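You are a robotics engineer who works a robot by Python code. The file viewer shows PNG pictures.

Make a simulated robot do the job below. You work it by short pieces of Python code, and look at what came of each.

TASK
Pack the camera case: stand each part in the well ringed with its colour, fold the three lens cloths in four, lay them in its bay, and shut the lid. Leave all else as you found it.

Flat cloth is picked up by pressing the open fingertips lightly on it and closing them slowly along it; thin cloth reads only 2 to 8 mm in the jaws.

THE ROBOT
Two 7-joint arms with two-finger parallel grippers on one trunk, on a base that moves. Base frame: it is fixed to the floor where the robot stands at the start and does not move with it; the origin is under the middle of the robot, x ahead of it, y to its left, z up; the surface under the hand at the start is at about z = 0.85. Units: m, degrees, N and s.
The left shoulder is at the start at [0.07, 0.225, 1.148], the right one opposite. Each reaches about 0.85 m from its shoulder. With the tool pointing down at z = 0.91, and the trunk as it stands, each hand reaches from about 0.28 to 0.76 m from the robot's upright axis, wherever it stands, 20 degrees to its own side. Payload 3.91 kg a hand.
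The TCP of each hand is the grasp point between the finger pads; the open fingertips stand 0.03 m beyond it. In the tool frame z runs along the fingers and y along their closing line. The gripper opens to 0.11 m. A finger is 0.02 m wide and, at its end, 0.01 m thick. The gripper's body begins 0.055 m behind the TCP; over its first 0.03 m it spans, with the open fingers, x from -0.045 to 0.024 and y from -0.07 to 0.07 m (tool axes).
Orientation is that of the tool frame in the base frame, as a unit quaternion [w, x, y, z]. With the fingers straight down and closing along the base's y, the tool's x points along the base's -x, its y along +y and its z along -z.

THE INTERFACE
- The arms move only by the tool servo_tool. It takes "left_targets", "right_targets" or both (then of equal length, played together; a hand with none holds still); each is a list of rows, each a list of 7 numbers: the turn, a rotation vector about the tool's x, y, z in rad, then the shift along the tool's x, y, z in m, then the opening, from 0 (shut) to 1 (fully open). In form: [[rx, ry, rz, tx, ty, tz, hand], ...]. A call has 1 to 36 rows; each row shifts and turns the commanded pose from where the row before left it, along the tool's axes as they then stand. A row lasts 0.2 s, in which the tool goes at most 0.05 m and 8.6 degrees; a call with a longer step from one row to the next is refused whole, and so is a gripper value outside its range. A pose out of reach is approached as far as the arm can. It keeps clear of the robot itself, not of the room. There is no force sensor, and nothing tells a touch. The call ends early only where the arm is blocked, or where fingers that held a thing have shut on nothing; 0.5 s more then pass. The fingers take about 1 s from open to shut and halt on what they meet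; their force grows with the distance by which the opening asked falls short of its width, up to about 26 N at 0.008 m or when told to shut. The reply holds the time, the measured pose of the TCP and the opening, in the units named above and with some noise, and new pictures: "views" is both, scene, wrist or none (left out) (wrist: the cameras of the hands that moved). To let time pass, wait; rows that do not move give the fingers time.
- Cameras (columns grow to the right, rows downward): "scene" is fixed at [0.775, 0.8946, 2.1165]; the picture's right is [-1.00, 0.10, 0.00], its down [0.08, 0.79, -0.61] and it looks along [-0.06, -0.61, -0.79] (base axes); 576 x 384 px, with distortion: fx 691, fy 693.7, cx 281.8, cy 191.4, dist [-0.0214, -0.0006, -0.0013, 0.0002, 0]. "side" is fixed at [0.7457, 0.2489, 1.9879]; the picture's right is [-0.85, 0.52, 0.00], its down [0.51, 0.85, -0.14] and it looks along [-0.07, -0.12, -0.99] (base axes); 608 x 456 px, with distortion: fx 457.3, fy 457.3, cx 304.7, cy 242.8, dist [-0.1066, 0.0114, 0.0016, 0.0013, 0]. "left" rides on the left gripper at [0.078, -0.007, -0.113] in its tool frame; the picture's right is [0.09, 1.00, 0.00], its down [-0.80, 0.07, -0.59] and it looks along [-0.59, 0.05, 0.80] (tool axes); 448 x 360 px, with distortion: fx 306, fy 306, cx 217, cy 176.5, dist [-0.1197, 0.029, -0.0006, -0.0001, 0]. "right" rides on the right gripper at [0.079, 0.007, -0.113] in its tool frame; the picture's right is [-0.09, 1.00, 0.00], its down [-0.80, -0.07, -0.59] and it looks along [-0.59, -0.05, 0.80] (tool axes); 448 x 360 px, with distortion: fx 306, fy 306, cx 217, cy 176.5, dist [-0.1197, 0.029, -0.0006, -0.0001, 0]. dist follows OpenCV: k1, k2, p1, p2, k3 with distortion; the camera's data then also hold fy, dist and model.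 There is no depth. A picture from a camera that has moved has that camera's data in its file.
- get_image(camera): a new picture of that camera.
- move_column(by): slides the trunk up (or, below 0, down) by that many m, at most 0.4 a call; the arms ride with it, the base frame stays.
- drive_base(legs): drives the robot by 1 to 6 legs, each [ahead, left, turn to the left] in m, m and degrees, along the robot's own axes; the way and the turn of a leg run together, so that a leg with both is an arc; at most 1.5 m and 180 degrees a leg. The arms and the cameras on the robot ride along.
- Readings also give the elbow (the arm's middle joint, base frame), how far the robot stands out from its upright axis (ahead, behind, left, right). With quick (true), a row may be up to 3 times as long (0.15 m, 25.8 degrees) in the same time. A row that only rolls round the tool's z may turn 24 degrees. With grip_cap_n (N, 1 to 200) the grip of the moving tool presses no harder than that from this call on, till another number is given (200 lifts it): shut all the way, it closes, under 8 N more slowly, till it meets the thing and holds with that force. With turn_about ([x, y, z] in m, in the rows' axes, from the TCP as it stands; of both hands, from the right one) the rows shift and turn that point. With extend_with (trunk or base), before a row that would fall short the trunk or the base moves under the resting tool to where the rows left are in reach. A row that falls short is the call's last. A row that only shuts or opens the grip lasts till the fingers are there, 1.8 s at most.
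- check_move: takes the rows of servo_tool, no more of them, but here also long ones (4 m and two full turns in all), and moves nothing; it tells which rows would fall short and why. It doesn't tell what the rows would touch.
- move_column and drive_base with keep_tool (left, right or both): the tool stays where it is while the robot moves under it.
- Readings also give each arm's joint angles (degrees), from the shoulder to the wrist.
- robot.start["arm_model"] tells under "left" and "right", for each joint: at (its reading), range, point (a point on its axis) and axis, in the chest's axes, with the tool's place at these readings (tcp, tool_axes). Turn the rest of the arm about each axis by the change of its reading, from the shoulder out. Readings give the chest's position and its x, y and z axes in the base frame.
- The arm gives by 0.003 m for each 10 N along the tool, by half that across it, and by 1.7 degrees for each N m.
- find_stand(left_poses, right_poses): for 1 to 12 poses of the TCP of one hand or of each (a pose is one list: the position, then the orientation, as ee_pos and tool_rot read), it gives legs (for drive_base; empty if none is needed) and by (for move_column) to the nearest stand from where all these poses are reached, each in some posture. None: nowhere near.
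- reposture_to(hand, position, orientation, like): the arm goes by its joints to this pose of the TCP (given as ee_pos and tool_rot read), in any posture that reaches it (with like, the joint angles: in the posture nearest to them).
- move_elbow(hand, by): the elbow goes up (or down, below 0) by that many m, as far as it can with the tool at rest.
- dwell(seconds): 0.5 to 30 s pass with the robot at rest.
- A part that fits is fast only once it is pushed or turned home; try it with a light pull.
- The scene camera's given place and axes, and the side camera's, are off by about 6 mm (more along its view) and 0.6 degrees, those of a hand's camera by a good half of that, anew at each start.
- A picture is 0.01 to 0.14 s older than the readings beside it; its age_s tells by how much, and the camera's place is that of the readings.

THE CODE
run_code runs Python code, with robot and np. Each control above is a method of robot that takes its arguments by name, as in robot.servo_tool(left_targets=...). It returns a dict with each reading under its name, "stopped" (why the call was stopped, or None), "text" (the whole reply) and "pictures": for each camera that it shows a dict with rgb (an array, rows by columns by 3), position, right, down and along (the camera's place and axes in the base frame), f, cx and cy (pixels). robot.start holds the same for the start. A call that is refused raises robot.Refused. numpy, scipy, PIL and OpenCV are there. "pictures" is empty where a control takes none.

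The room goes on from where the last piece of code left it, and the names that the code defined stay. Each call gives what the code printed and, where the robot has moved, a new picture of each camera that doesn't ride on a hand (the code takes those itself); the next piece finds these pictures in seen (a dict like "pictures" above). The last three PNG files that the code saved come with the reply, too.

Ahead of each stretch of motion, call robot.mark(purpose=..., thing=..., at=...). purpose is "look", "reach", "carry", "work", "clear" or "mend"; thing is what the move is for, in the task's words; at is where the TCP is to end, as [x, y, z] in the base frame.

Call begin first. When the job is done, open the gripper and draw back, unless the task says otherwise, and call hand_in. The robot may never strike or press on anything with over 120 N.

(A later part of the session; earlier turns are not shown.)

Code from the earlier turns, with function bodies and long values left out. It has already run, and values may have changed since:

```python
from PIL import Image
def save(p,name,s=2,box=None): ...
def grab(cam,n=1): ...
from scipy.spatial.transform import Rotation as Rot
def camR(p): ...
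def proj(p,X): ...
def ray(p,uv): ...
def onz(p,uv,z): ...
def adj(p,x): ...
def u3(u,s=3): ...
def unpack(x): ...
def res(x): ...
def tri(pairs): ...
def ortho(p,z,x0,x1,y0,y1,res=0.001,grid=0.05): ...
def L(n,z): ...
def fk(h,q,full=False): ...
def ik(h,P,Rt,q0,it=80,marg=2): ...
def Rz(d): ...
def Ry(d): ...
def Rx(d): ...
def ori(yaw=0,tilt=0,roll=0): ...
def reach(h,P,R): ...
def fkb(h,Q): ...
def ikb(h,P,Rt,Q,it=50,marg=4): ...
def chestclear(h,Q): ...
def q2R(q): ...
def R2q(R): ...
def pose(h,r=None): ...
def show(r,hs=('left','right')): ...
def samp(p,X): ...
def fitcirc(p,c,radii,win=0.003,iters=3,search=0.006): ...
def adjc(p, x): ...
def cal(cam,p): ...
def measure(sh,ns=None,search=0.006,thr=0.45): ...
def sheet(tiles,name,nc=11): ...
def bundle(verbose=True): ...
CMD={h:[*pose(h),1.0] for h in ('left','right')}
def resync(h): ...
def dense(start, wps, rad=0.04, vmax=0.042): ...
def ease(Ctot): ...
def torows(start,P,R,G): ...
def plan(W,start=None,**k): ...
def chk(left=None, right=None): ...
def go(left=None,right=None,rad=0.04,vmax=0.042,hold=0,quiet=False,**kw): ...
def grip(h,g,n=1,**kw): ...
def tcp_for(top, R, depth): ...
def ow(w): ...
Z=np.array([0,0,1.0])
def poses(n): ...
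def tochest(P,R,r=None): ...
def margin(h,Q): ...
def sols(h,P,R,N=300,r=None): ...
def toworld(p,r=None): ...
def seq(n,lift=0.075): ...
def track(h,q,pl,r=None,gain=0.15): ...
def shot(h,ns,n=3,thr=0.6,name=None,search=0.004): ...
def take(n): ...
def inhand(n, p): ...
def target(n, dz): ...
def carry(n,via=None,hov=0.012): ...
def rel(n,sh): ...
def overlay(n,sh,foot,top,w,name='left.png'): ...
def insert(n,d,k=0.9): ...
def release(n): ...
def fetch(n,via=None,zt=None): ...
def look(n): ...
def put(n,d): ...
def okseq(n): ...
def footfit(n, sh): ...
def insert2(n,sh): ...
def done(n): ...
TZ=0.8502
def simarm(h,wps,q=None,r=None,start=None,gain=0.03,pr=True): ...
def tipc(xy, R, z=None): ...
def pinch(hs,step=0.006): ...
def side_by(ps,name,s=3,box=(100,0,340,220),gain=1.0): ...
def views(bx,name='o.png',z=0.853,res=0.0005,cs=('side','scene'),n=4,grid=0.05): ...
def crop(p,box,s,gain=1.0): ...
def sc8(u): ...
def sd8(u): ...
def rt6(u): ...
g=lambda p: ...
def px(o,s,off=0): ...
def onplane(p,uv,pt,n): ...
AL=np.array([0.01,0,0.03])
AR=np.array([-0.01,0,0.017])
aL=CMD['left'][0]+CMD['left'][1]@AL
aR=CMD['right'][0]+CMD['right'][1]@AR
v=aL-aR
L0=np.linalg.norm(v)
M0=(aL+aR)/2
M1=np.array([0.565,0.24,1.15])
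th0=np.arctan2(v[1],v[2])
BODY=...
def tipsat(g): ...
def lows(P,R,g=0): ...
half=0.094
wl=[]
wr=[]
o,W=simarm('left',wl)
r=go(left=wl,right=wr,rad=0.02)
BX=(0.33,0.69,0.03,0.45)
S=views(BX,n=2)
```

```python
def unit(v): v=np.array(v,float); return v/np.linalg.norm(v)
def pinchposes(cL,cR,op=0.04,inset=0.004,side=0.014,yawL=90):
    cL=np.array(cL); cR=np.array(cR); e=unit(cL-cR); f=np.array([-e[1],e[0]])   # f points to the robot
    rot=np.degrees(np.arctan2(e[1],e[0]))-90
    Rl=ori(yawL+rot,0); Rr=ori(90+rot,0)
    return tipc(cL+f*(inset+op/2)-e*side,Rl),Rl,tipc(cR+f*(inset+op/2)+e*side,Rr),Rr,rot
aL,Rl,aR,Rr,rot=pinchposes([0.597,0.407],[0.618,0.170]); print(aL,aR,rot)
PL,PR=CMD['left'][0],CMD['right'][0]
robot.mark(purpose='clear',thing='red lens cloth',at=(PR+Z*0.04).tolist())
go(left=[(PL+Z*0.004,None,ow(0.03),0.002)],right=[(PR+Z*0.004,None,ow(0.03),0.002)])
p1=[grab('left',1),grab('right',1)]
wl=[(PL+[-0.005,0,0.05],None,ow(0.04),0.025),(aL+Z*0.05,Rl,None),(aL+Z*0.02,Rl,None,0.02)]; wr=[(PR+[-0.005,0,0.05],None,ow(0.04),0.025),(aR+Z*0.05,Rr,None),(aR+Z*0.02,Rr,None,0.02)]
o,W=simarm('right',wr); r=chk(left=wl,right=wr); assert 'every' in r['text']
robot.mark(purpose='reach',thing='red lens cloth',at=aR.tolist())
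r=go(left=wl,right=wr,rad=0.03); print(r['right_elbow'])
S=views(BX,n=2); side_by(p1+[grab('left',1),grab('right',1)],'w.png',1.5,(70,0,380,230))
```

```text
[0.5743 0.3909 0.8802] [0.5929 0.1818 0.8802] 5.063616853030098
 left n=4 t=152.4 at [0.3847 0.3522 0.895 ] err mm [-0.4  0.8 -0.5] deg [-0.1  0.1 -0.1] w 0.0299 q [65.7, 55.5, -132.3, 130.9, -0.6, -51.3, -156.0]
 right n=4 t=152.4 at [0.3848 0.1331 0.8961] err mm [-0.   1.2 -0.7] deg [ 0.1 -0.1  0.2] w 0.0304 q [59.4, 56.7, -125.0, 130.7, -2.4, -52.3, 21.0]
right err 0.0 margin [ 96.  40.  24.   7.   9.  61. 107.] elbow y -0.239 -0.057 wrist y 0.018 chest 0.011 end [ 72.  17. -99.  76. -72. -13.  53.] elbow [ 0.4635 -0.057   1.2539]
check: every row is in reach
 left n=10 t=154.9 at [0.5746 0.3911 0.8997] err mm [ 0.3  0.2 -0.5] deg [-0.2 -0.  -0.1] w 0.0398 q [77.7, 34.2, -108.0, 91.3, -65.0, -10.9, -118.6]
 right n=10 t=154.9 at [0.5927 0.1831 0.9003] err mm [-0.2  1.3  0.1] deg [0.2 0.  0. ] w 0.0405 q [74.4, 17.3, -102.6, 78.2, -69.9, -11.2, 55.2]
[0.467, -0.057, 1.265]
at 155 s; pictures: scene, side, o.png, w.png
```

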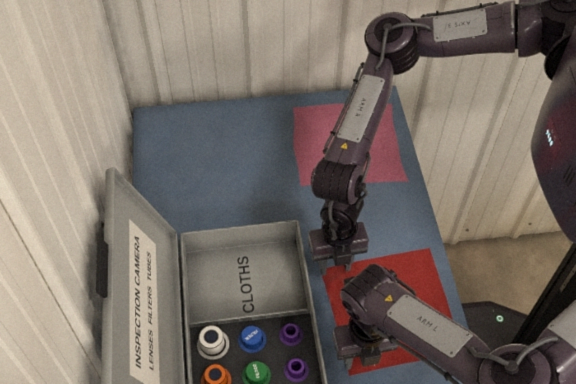

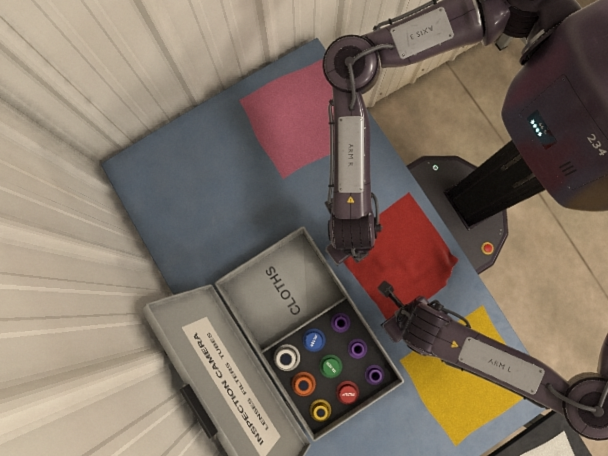

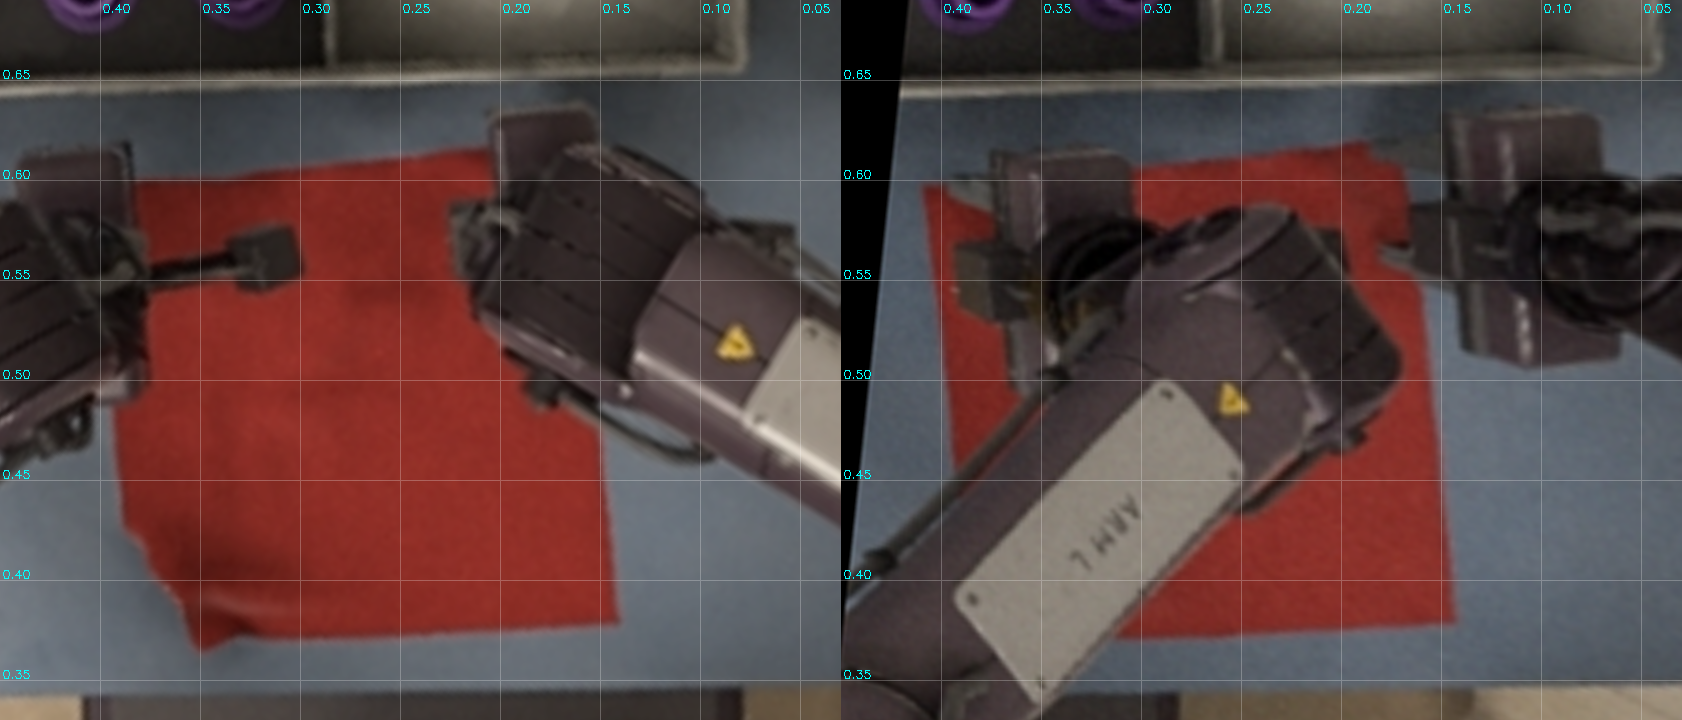

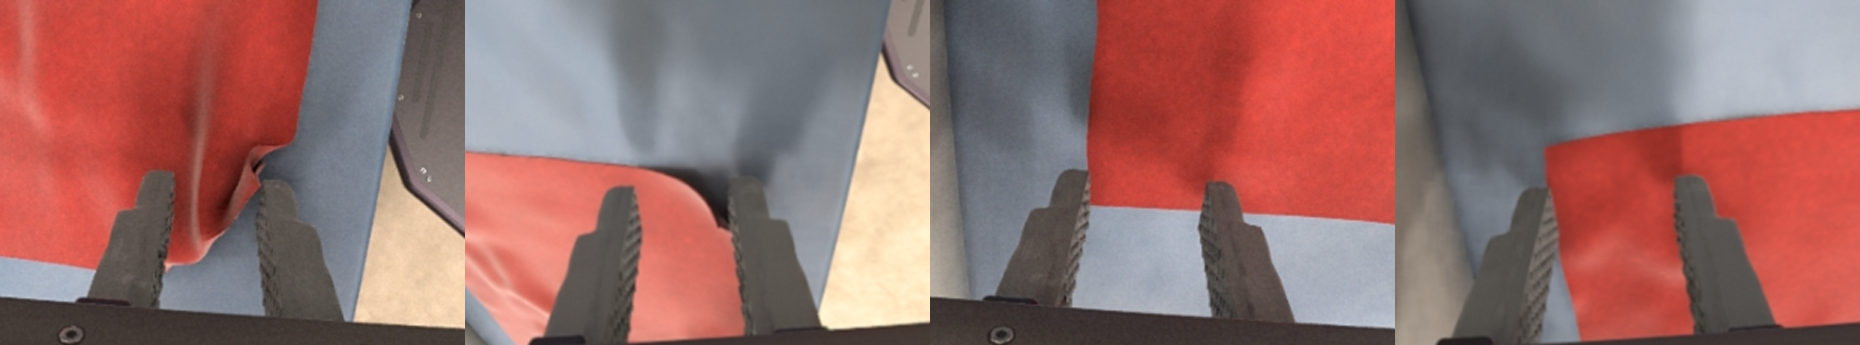

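```python
def press(L=None,Rr_=None,dz=-0.0003):
    kw={}
    if L is not None: kw['left']=[(L+Z*(dz+0.006),None,None,0.012),(L+Z*dz,None,None,0.004)]
    if Rr_ is not None: kw['right']=[(Rr_+Z*(dz+0.006),None,None,0.012),(Rr_+Z*dz,None,None,0.004)]
    return go(rad=0.002,**kw)
press(aL,aR); p0=[grab('left',1),grab('right',1)]
r=pinch(['left','right'],0.007); p1=[grab('left',1),grab('right',1)]
side_by([p0[0],p1[0],p0[1],p1[1]],'w.png',2.5,(130,30,310,200))
assert min(r['left_grip_width'],r['right_grip_width'])>0.001
PL,PR=CMD['left'][0],CMD['right'][0]; c0=(PL+PR)/2; c1=c0+[0.02,-0.07,0.008]; Q_=Rz(-4)
robot.mark(purpose='work',thing='red lens cloth',at=(c1+Q_@(PR-c0)).tolist())
go(left=[(PL+Z*0.007,None,None,0.007),(c1+Q_@(PL-c0),Q_@Rl,None,0.015)],right=[(PR+Z*0.007,None,None,0.007),(c1+Q_@(PR-c0),Q_@Rr,None,0.015)],rad=0.004)
S=views(BX,n=2)
```

```text
left n=4 t=156.0 at [0.5742 0.3914 0.8814] err mm [-0.1  0.5  1.5] deg [-0.1 -0.1 -0.1] w 0.0398 q [75.8, 33.1, -108.9, 88.7, -62.7, -11.6, -120.0]
 right n=4 t=156.0 at [0.5927 0.183  0.8813] err mm [-0.2  1.2  1.4] deg [ 0.1 -0.1  0. ] w 0.0405 q [72.6, 16.3, -103.6, 75.4, -67.6, -11.8, 53.4]
 pinch left w 0.0021 err [0.3 0.5 1.5] t 159.0 None
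 pinch right w 0.0021 err [0.1 1.1 1.5] t 159.0 None
 left n=7 t=160.9 at [0.6013 0.3211 0.888 ] err mm [-0.3 -0.2  0.1] deg [-0.   0.2  0.2] w 0.0018 q [76.1, 19.9, -107.3, 78.0, -65.8, -8.5, -120.2]
 right n=7 t=160.9 at [0.6055 0.112  0.8881] err mm [-0.   0.6  0.2] deg [ 0.1 -0.1  0.1] w 0.0021 q [73.4, 27.0, -102.6, 79.7, -67.2, -11.2, 50.8]
at 161 s; pictures: scene, side, w.png, o.png
```

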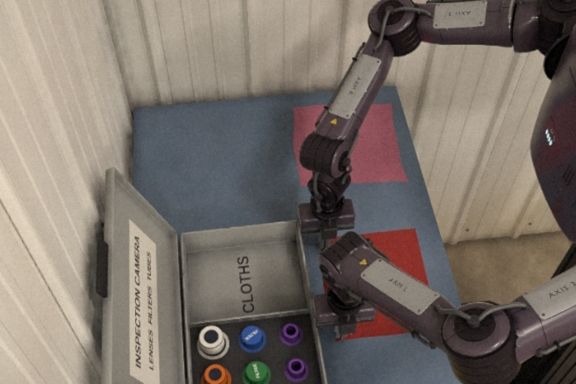

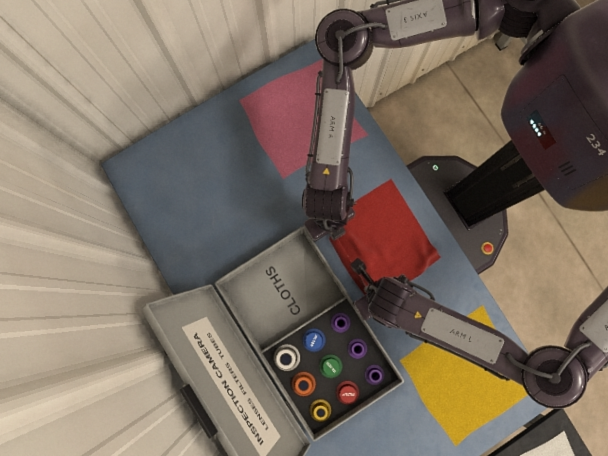

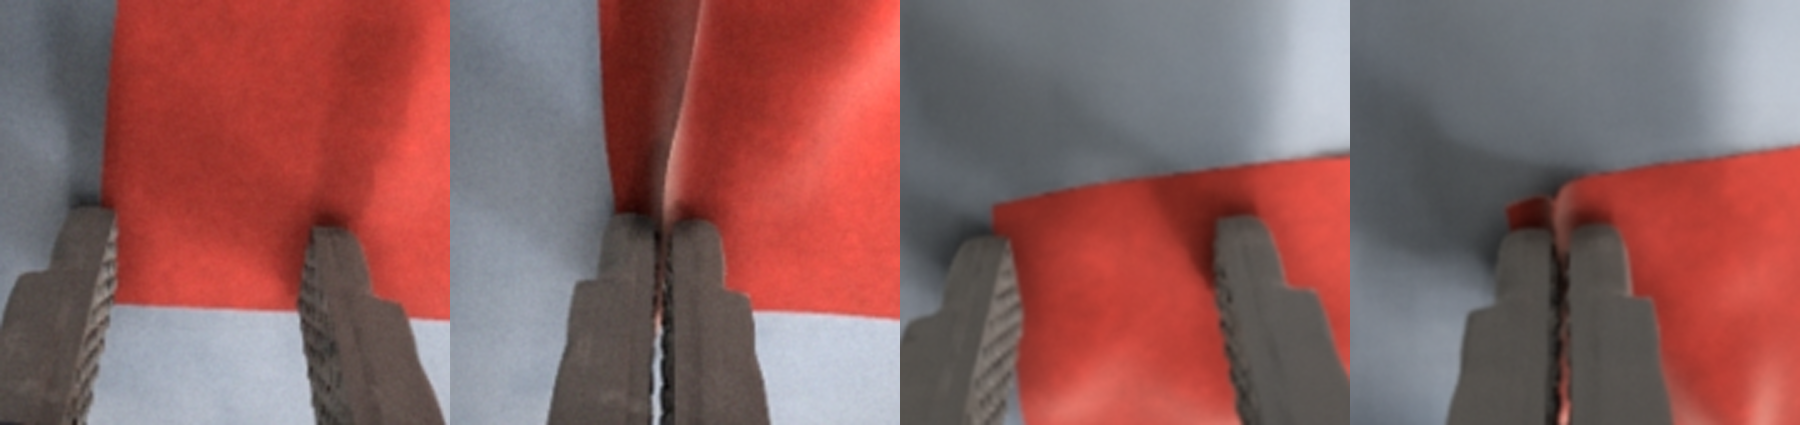

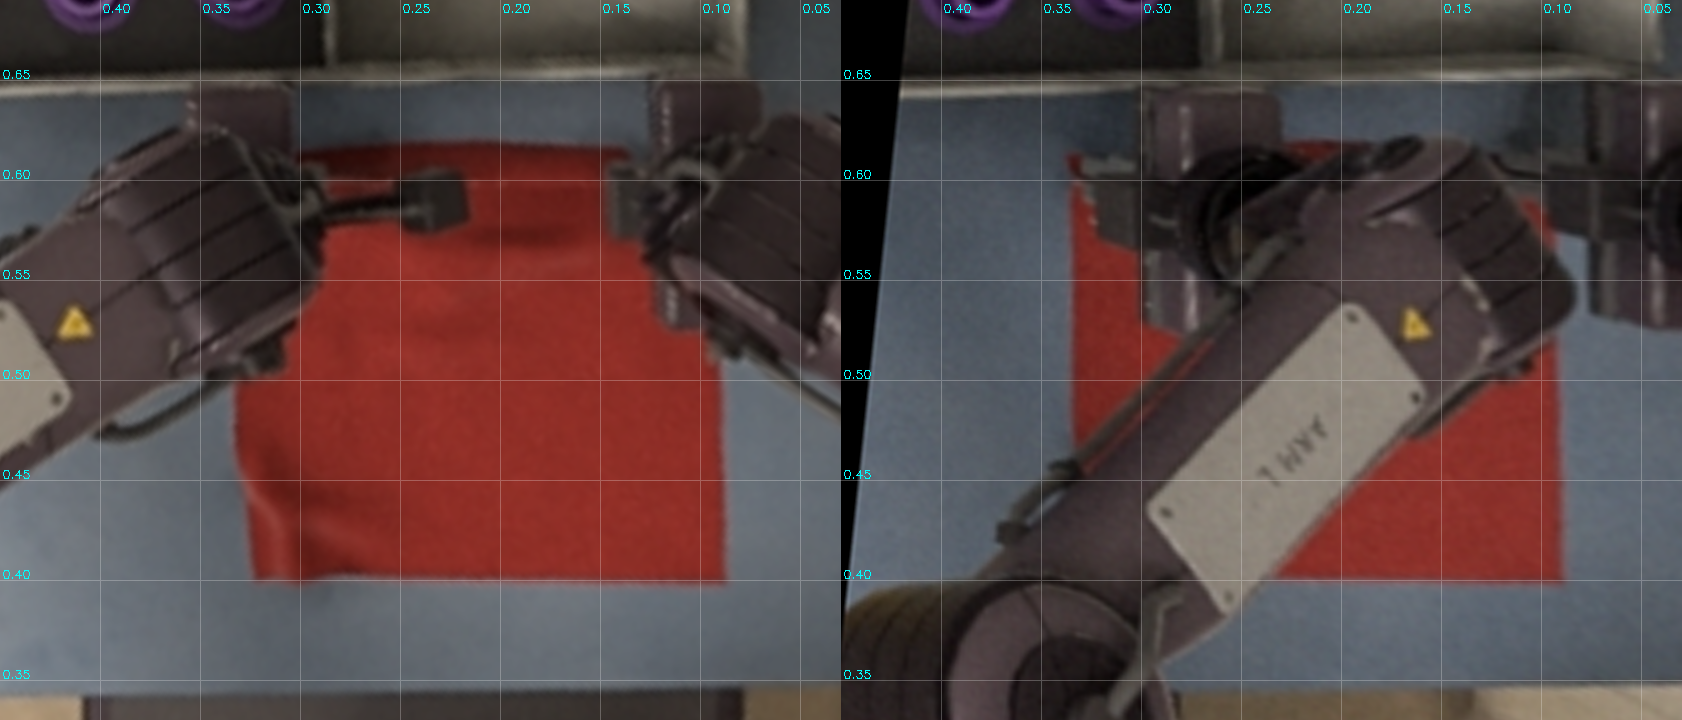

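```python
def foldpath(h,end_xy,lean,zend=0.012,hmax=None,n=6,v=0.022):
    P,R,g=CMD[h]; t0=P+R[:,2]*0.03; t1=np.r_[end_xy,TZ+zend]; d=t1-t0; d[2]=0; Lh=np.linalg.norm(d); d/=Lh; ax=np.cross(Z,d); hmax=hmax or Lh/2*0.92; w=[]
    for s_ in np.arange(1,n+1)/n:
        t=t0+(t1-t0)*(1-np.cos(np.pi*s_))/2+Z*(hmax-(t0[2]+t1[2])/2+TZ)*np.sin(np.pi*s_)
        Rn=Rot.from_rotvec(ax*np.radians(lean)*min(1,s_*1.15)).as_matrix()@R; w.append((t-Rn[:,2]*0.03,Rn,None,v))
    return w
wl=foldpath('left',[0.443,0.315],30); wr=foldpath('right',[0.443,0.105],30); print(wl[-1][1][:,2],lows(*wl[-1][:2]))
o,W=simarm('right',wr); r=chk(left=wl,right=wr); assert 'every' in r['text']
robot.mark(purpose='work',thing='red lens cloth',at=wr[-1][0].tolist())
r=go(left=wl,right=wr,rad=0.03)
S=views(BX,n=2); side_by([grab('left',1),grab('right',1)],'w.png',2,(0,0,448,230))
```

```text
[ 0.4996  0.0199 -0.866 ] (np.float64(0.8571), np.float64(0.9006))
right err 0.0 margin [93. 51. 14. 16. 16. 48. 99.] elbow y -0.189 -0.114 wrist y 0.061 chest 0.042 end [  74.   40. -133.  125.  -26.  -67.   55.] elbow [ 0.4138 -0.1712  1.2662]
check: every row is in reach
 left n=12 t=164.0 at [0.4273 0.3145 0.8883] err mm [-0.7  0.1  0.1] deg [ 0.1 -0.  -0.2] w 0.0021 q [68.9, 17.7, -122.6, 116.6, -72.4, -64.5, -75.1]
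 right n=12 t=164.0 at [0.4274 0.1045 0.8878] err mm [-0.6  0.1 -0.4] deg [ 0.   0.1 -0.1] w 0.0021 q [74.6, 39.3, -134.4, 125.5, -26.1, -66.6, 56.9]
at 164 s; pictures: scene, side, o.png, w.png
```

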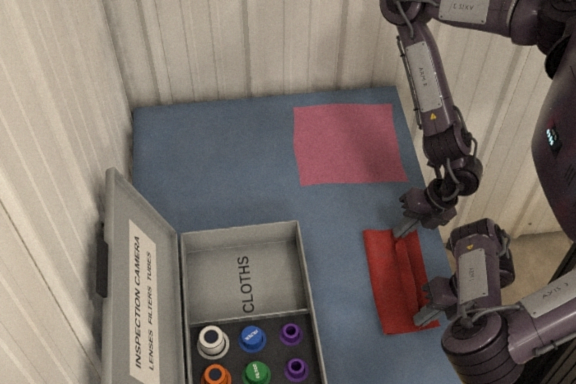

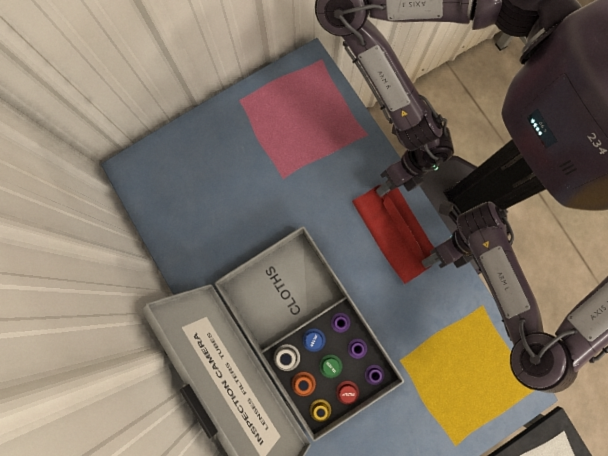

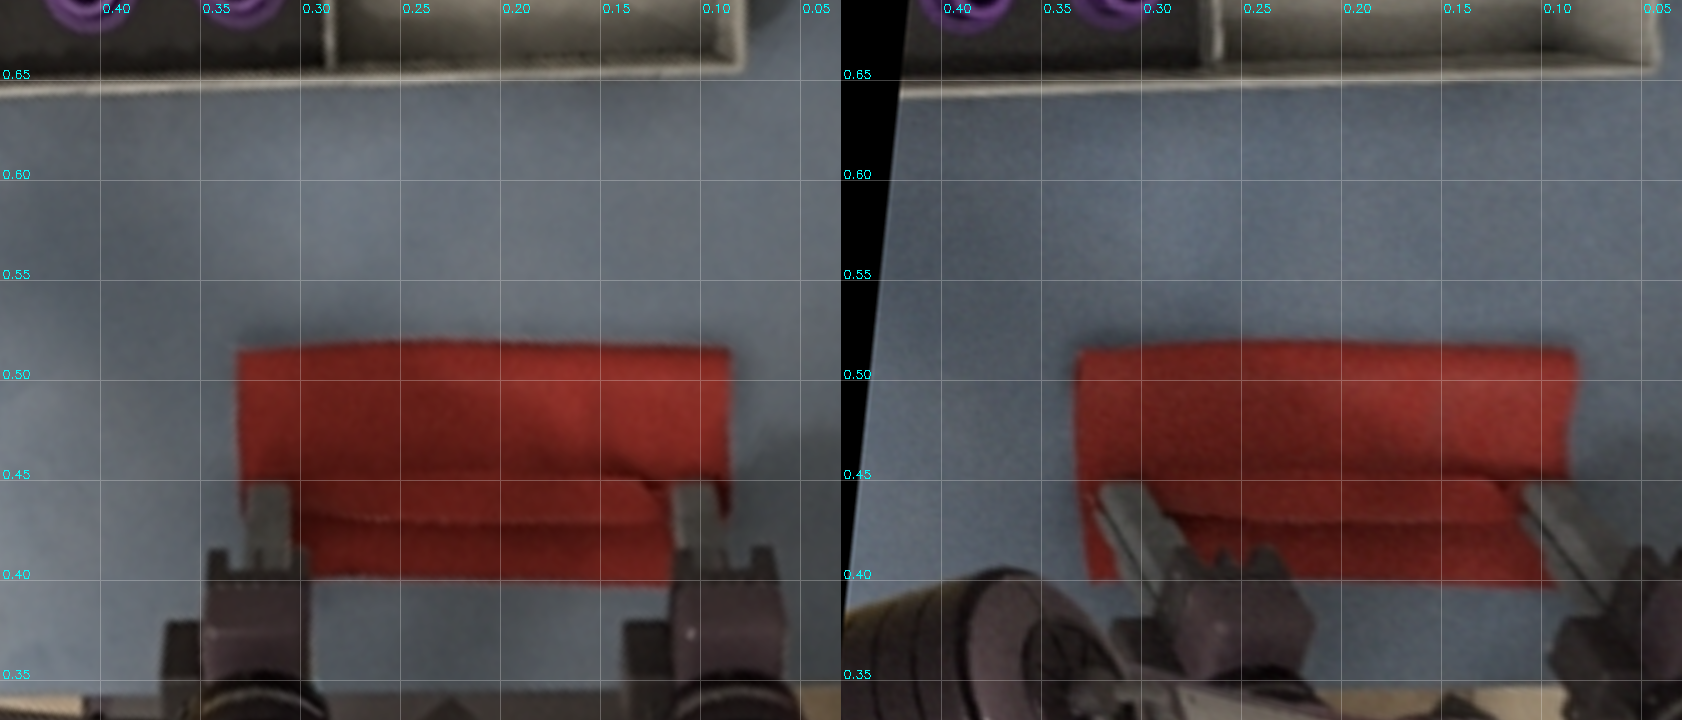

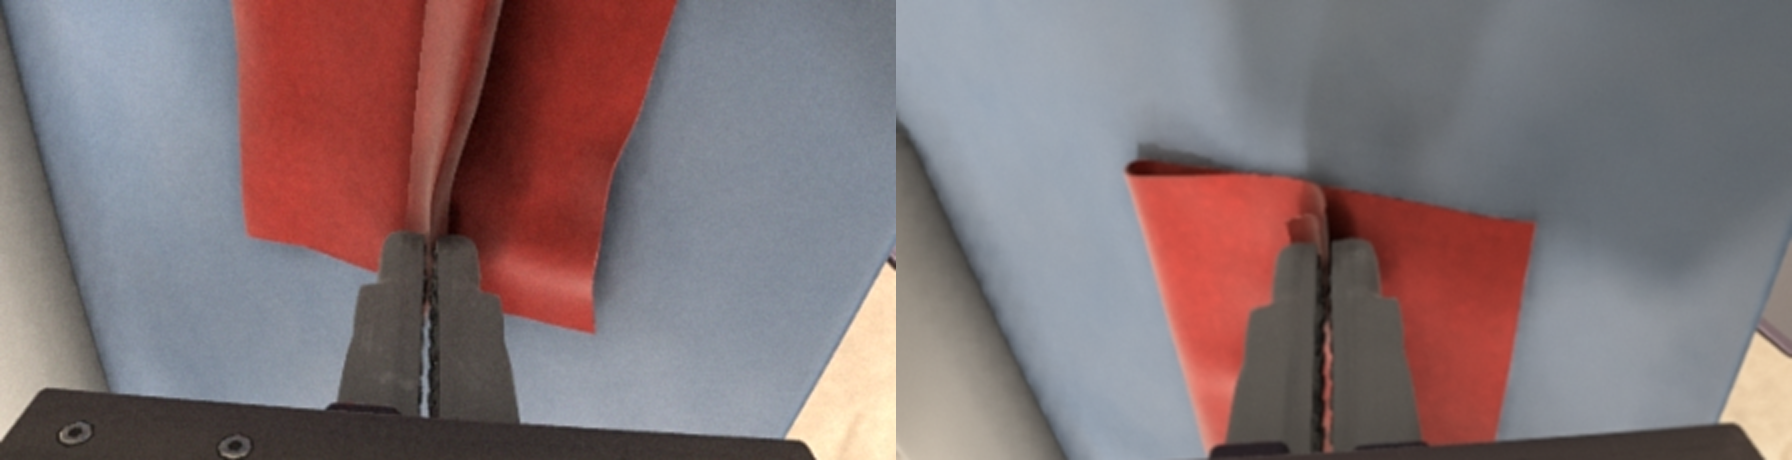

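```python
PL,PR=CMD['left'][0],CMD['right'][0]
robot.mark(purpose='clear',thing='red lens cloth',at=(PR+[-0.05,0,0.03]).tolist())
go(left=[(PL+[-0.008,0,0.007],None,ow(0.036),0.003)],right=[(PR+[-0.008,0,0.007],None,ow(0.036),0.003)])
S=views(BX,n=2); side_by([grab('left',1),grab('right',1)],'w.png',2,(0,0,448,230))
```

```text
left n=5 t=165.6 at [0.4197 0.3143 0.8945] err mm [-0.3 -0.1 -0.7] deg [ 0.1 -0.3 -0.3] w 0.0361 q [67.3, 17.2, -120.9, 117.6, -78.6, -65.7, -70.0]
 right n=5 t=165.6 at [0.4196 0.1044 0.8948] err mm [-0.4 -0.  -0.4] deg [ 0.  -0.1 -0.1] w 0.0361 q [74.6, 40.0, -134.5, 127.5, -26.3, -68.2, 57.0]
at 166 s; pictures: scene, side, o.png, w.png
```

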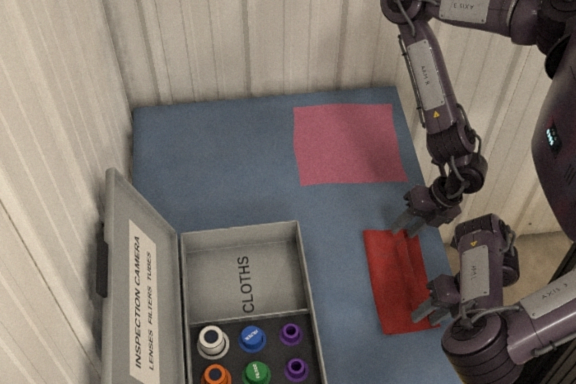

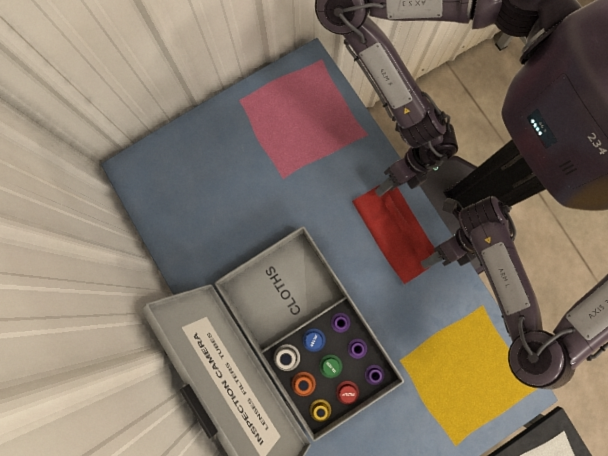

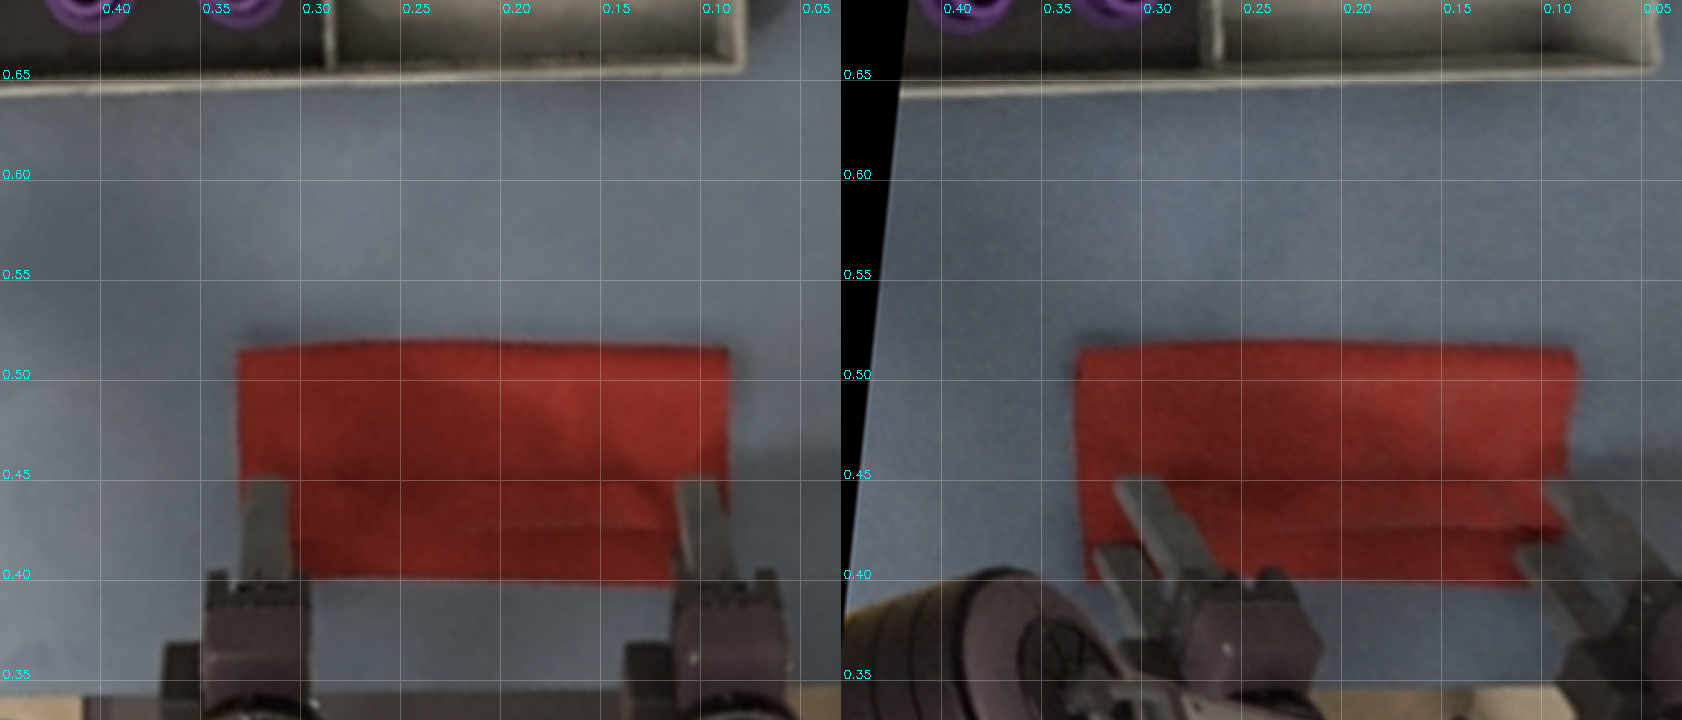

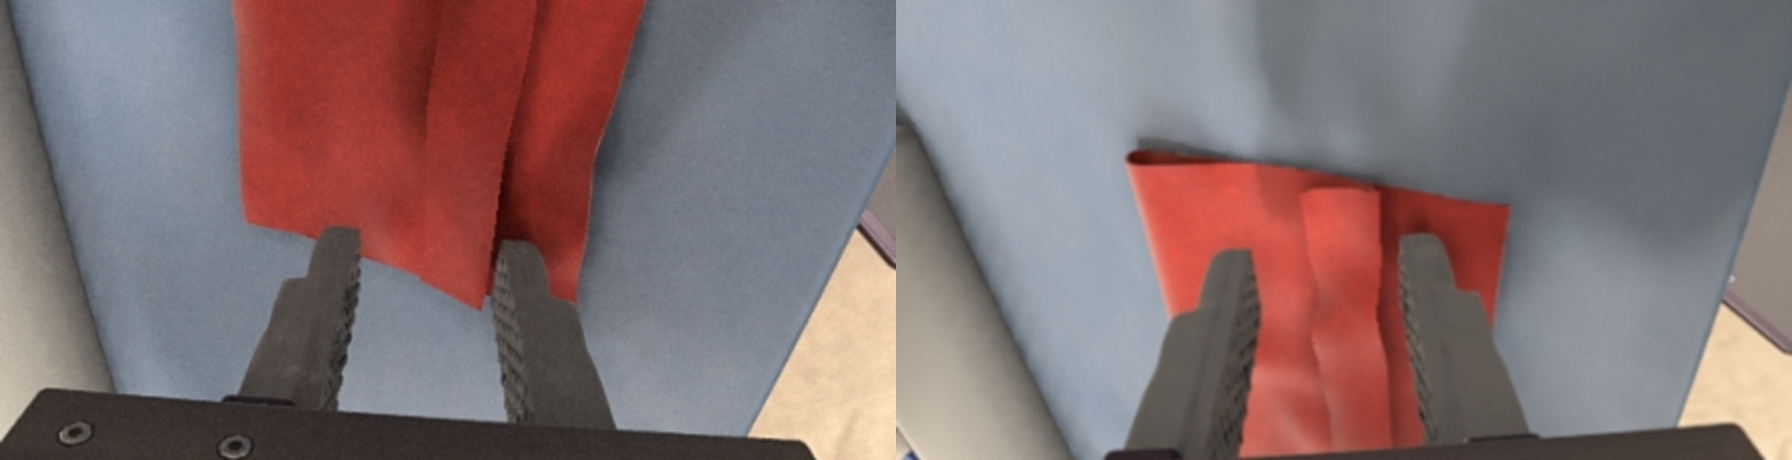

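```python
pl_,pr_=cal('left',grab('left',4)),cal('right',grab('right',4))
Image.fromarray(np.hstack([crop(pl_,(150,40,310,180),6,1.2),crop(pr_,(150,50,310,190),6,1.0)])).save('w.png')
Image.fromarray(np.hstack([ortho(pl_,0.856,0.37,0.55,0.19,0.37,0.00025,0.01),ortho(pr_,0.856,0.37,0.55,0.04,0.22,0.00025,0.01)])).save('o.png')
```

```text
at 166 s; pictures: w.png, o.png
```

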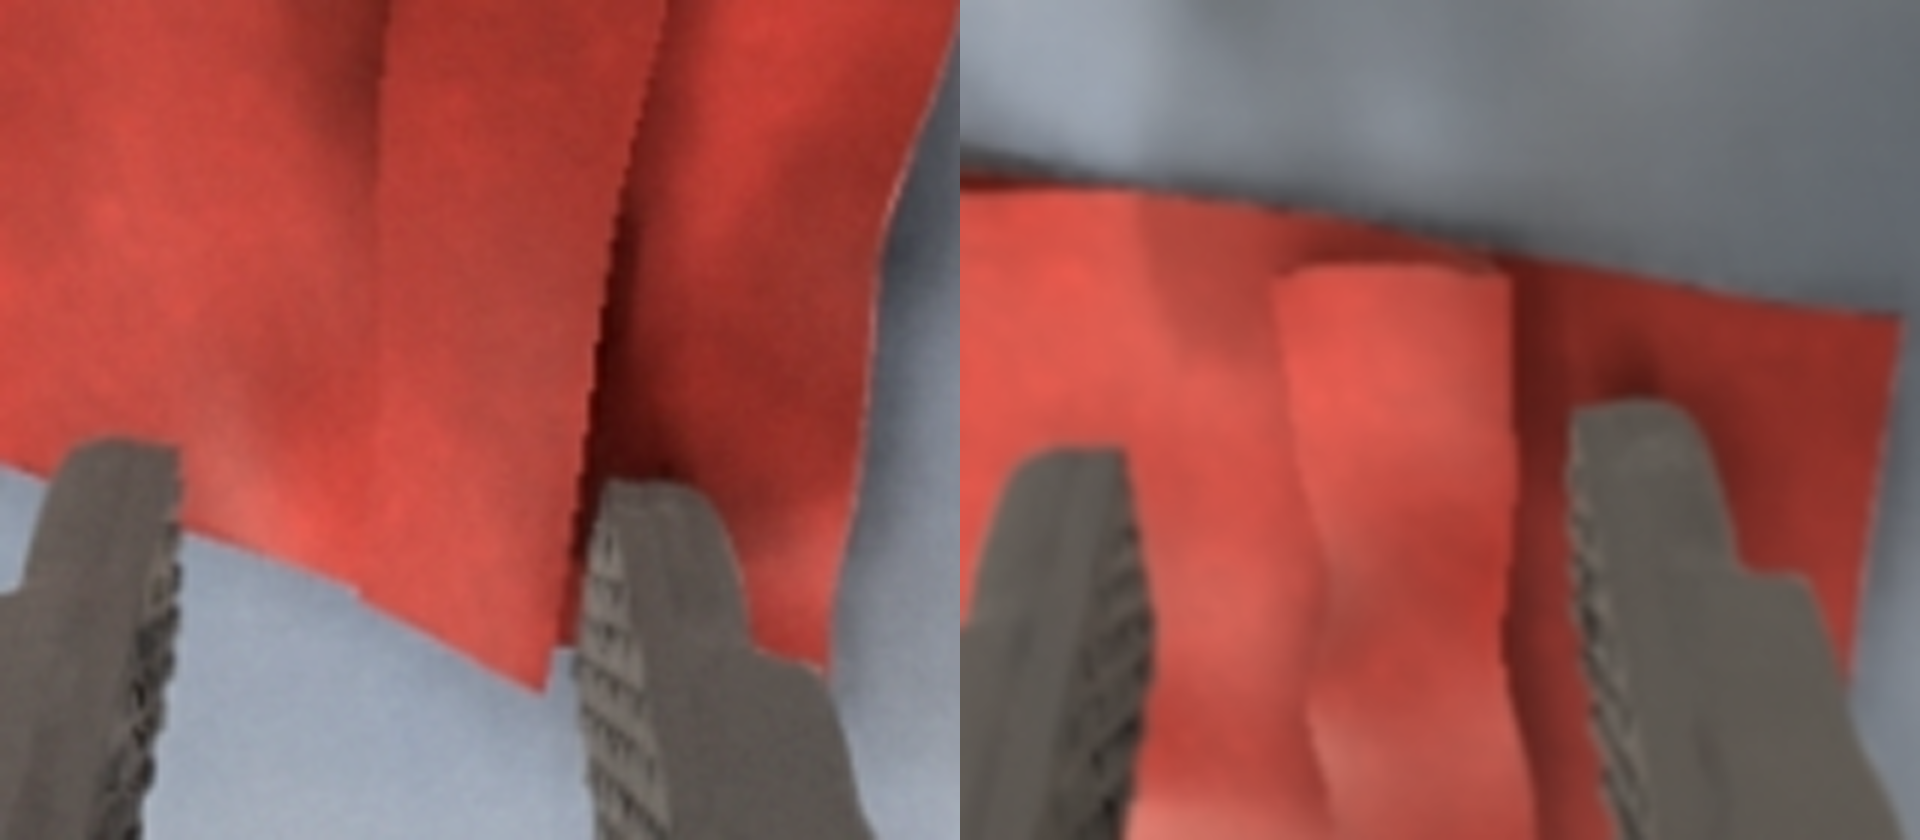

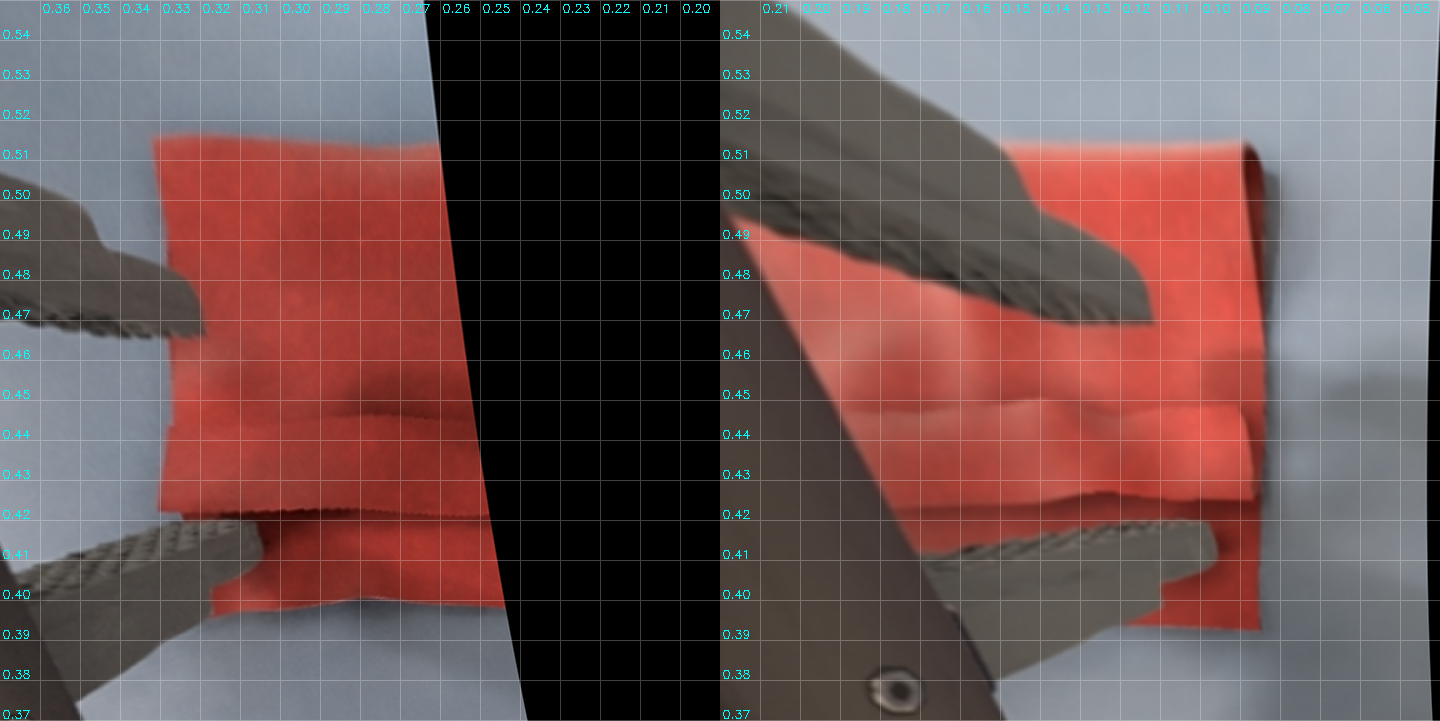

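```python
Rv=ori(90,0); zt=0.8565
def sweep(y):
    return [(tipc([0.438,y],Rv,0.872),Ry(-8)@Rv,ow(0.04),0.012),(tipc([0.442,y],Rv,zt),Rv,None,0.007)],[(tipc([0.385,y],Rv,zt),Rv,None,0.008)]
l1,l2=sweep(0.308); r1,r2=sweep(0.112)
r=chk(left=l1+l2,right=r1+r2); assert 'every' in r['text']
robot.mark(purpose='mend',thing='red lens cloth',at=r2[-1][0].tolist())
go(left=l1,right=r1,rad=0.008); p0=[grab('left',1),grab('right',1)]
go(left=l2,right=r2); p1=[grab('left',1),grab('right',1)]
S=views(BX,n=2); side_by([p0[0],p1[0],p0[1],p1[1]],'w.png',2,(100,0,340,200))
```

```text
check: every row is in reach
 left n=6 t=167.2 at [0.4412 0.3083 0.8865] err mm [-0.8  0.3 -0. ] deg [-0.2 -0.   0. ] w 0.04 q [73.5, 25.4, -112.6, 108.5, -65.6, -23.5, -98.8]
 right n=6 t=167.2 at [0.4416 0.1122 0.8865] err mm [-0.4  0.2 -0. ] deg [ 0.1  0.1 -0.2] w 0.0391 q [62.9, 39.7, -100.3, 111.8, -70.9, -29.6, 68.9]
 left n=9 t=169.3 at [0.384  0.3077 0.8863] err mm [-1.  -0.3 -0.2] deg [-0.2 -0.1  0. ] w 0.04 q [70.8, 24.8, -114.6, 115.9, -67.0, -30.0, -91.0]
 right n=9 t=169.3 at [0.3845 0.1122 0.8866] err mm [-0.5  0.2  0.1] deg [ 0.1 -0.1 -0.2] w 0.0391 q [59.4, 41.4, -102.6, 119.9, -71.3, -36.3, 74.9]
at 169 s; pictures: scene, side, o.png, w.png
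```

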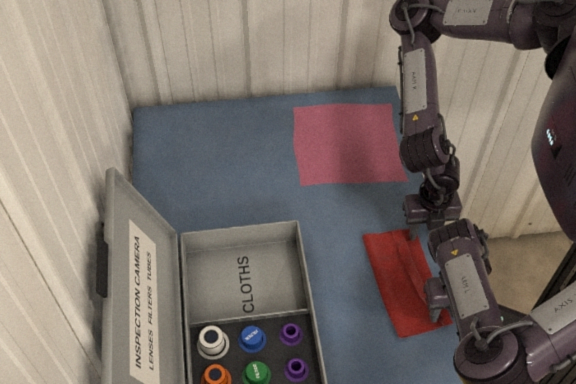

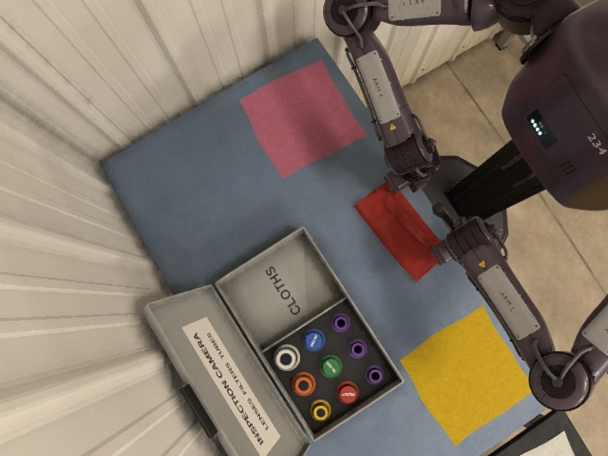

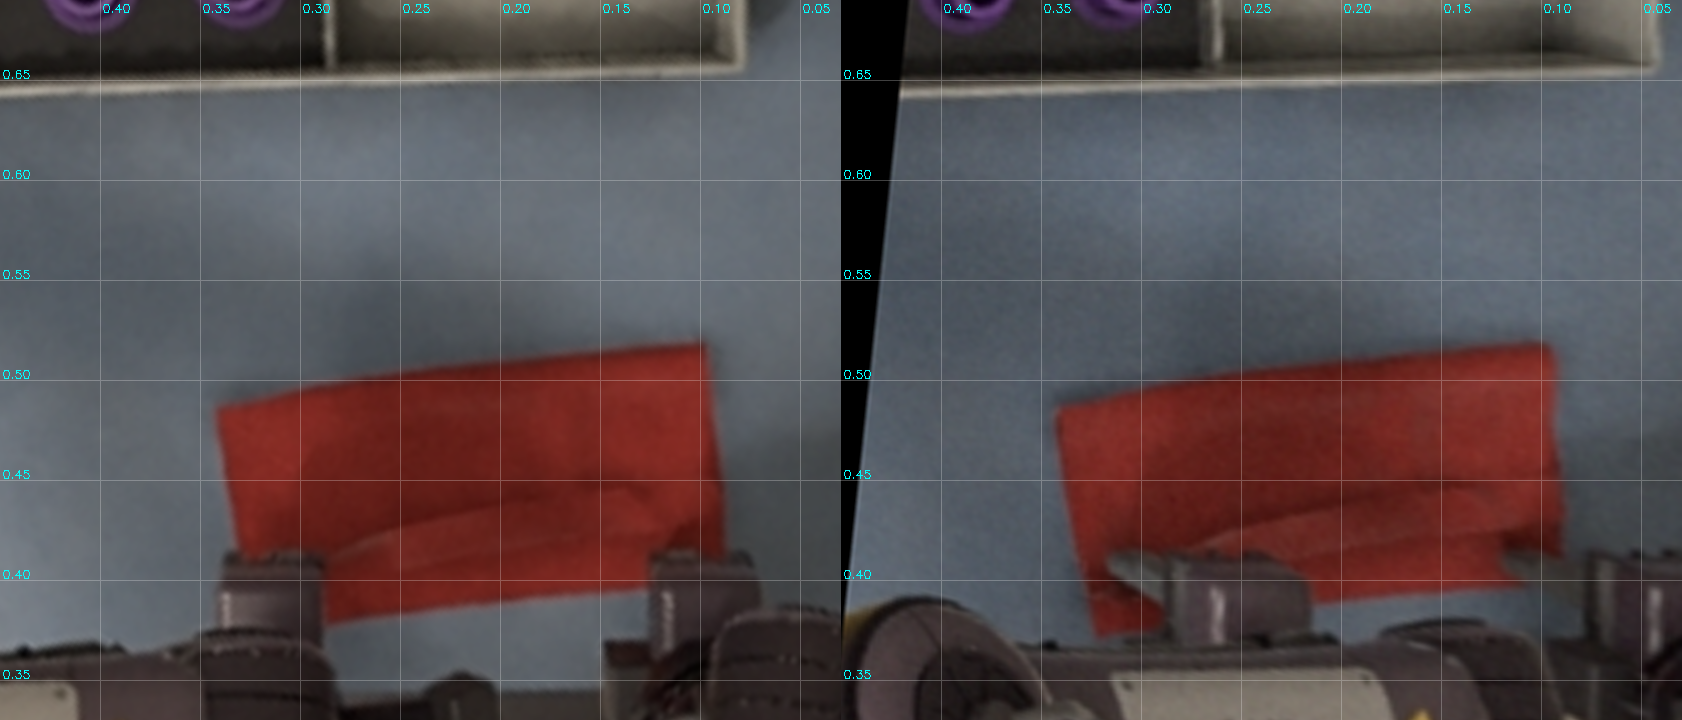

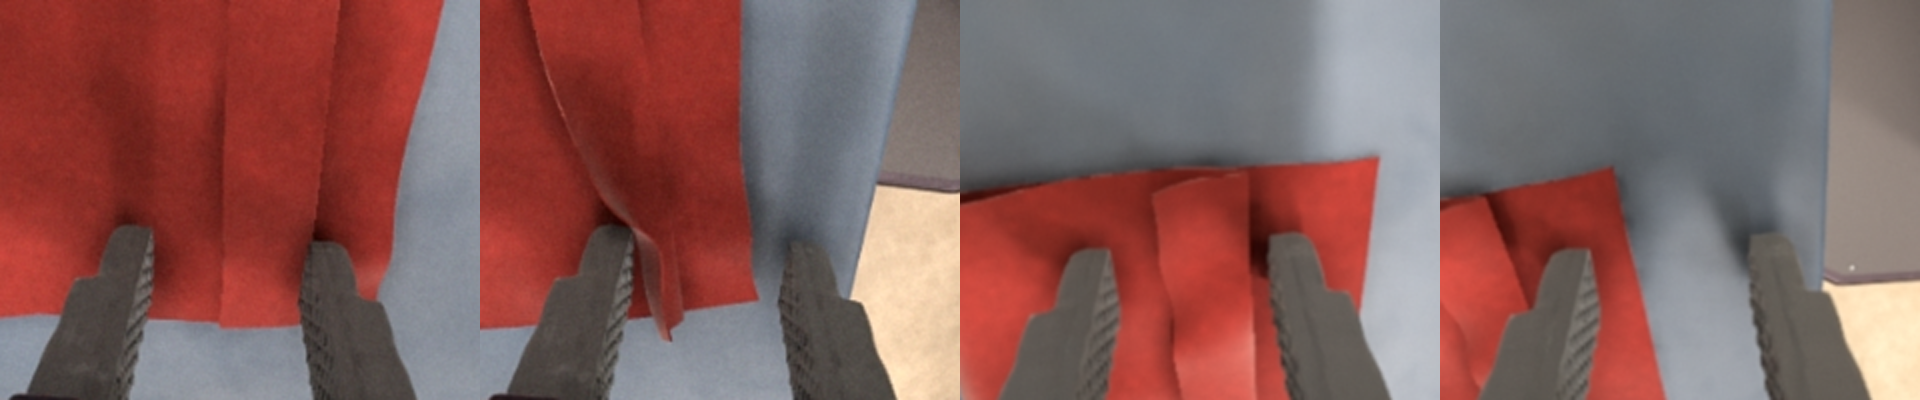

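```python
Rv7=ori(97,0); zt=0.8645
wl=[(tipc([0.378,0.306],Rv,zt),ori(93,0),None,0.005),(tipc([0.372,0.300],Rv,zt),Rv7,None,0.005),(tipc([0.387,0.205],Rv,zt),Rv7,None,0.012),(tipc([0.398,0.11],Rv,zt),ori(93,0),None,0.012),(tipc([0.401,0.07],Rv,zt),ori(93,0),None,0.012)]
wr=[(CMD['right'][0]+[0.01,-0.01,0.05],None,None,0.03),([0.50,-0.10,0.95],ori(90,10),ow(0.10))]
o,W=simarm('right',wr); r=chk(right=wr); o,W=simarm('left',wl); r=chk(left=wl)
```

```text
right err 0.0 margin [100.  65.  46.  18.   6.  81.  93.] elbow y -0.276 -0.174 wrist y -0.149 chest 0.077 end [ 70.  77. -94. 107. -64.  -2.  28.] elbow [ 0.2681 -0.276   1.3153]
check: every row is in reach
left err 0.0 margin [99.  3. 33. 27. 10. 85. 81.] elbow y 0.343 0.572 wrist y 0.069 chest 0.065 end [  67.  -20. -107.   72.  -74.  -17.  -84.] elbow [0.4413 0.3426 1.2358]
check: left hand would fall short: row 3, 4, 5 (row 3: the arm would meet the other arm; short by 0.044 m and 0.0 degrees; the last pose is in reach with the trunk moved by -0.35 m; with extend_with the robot looks for a place from which the rows are in reach)
at 169 s; pictures: scene, side
```

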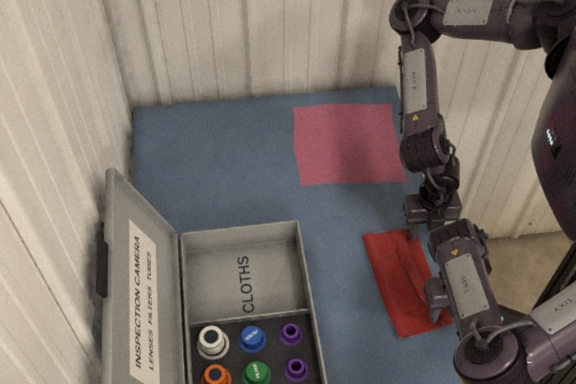

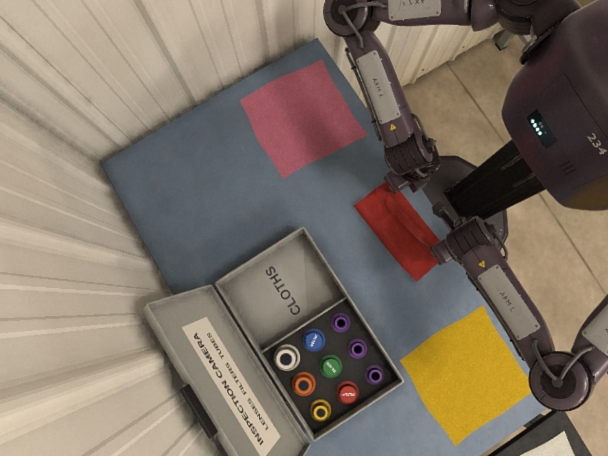

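```python
wr=[(CMD['right'][0]+[0.01,-0.01,0.05],None,None,0.03),([0.54,-0.075,0.94],ori(90,0),1.0)]
o,W=simarm('right',wr); assert W[:,3,1].min()>-0.27
robot.mark(purpose='clear',thing='red lens cloth',at=[0.54,-0.075,0.94])
r=go(right=wr); print(r['right_elbow'])
r=chk(left=wl)
robot.mark(purpose='mend',thing='red lens cloth',at=wl[-1][0].tolist())
go(left=wl[:3],rad=0.004); p0=grab('left',1)
S=views(BX,n=2); side_by([p0],'w.png',2.5,(0,0,448,230))
```

```text
right err 0.0 margin [97. 65. 46. 19.  6. 81. 93.] elbow y -0.247 -0.174 wrist y -0.087 chest 0.077 end [ 73.  63. -95. 101. -71. -12.  36.] elbow [ 0.3324 -0.2471  1.2991]
 right n=8 t=172.2 at [ 0.54   -0.0736  0.9393] err mm [ 0.   1.4 -0.7] deg [ 0.1 -0.1  0. ] w 0.1099 q [78.2, 63.3, -102.6, 102.8, -68.2, -10.3, 37.8]
[0.334, -0.245, 1.312]
check: left hand would fall short: row 5 (row 5: the arm would meet the robot's body; short by 0.008 m and 0.0 degrees; the last pose is in reach with the trunk moved by -0.05 m; with extend_with the robot looks for a place from which the rows are in reach)
 left n=13 t=175.4 at [0.3864 0.2041 0.8946] err mm [-0.6 -0.9  0.1] deg [ 0.1  0.1 -0.4] w 0.04 q [71.4, 3.9, -111.8, 102.9, -71.5, -23.3, -74.3]
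at 175 s; pictures: scene, side, o.png, w.png
```

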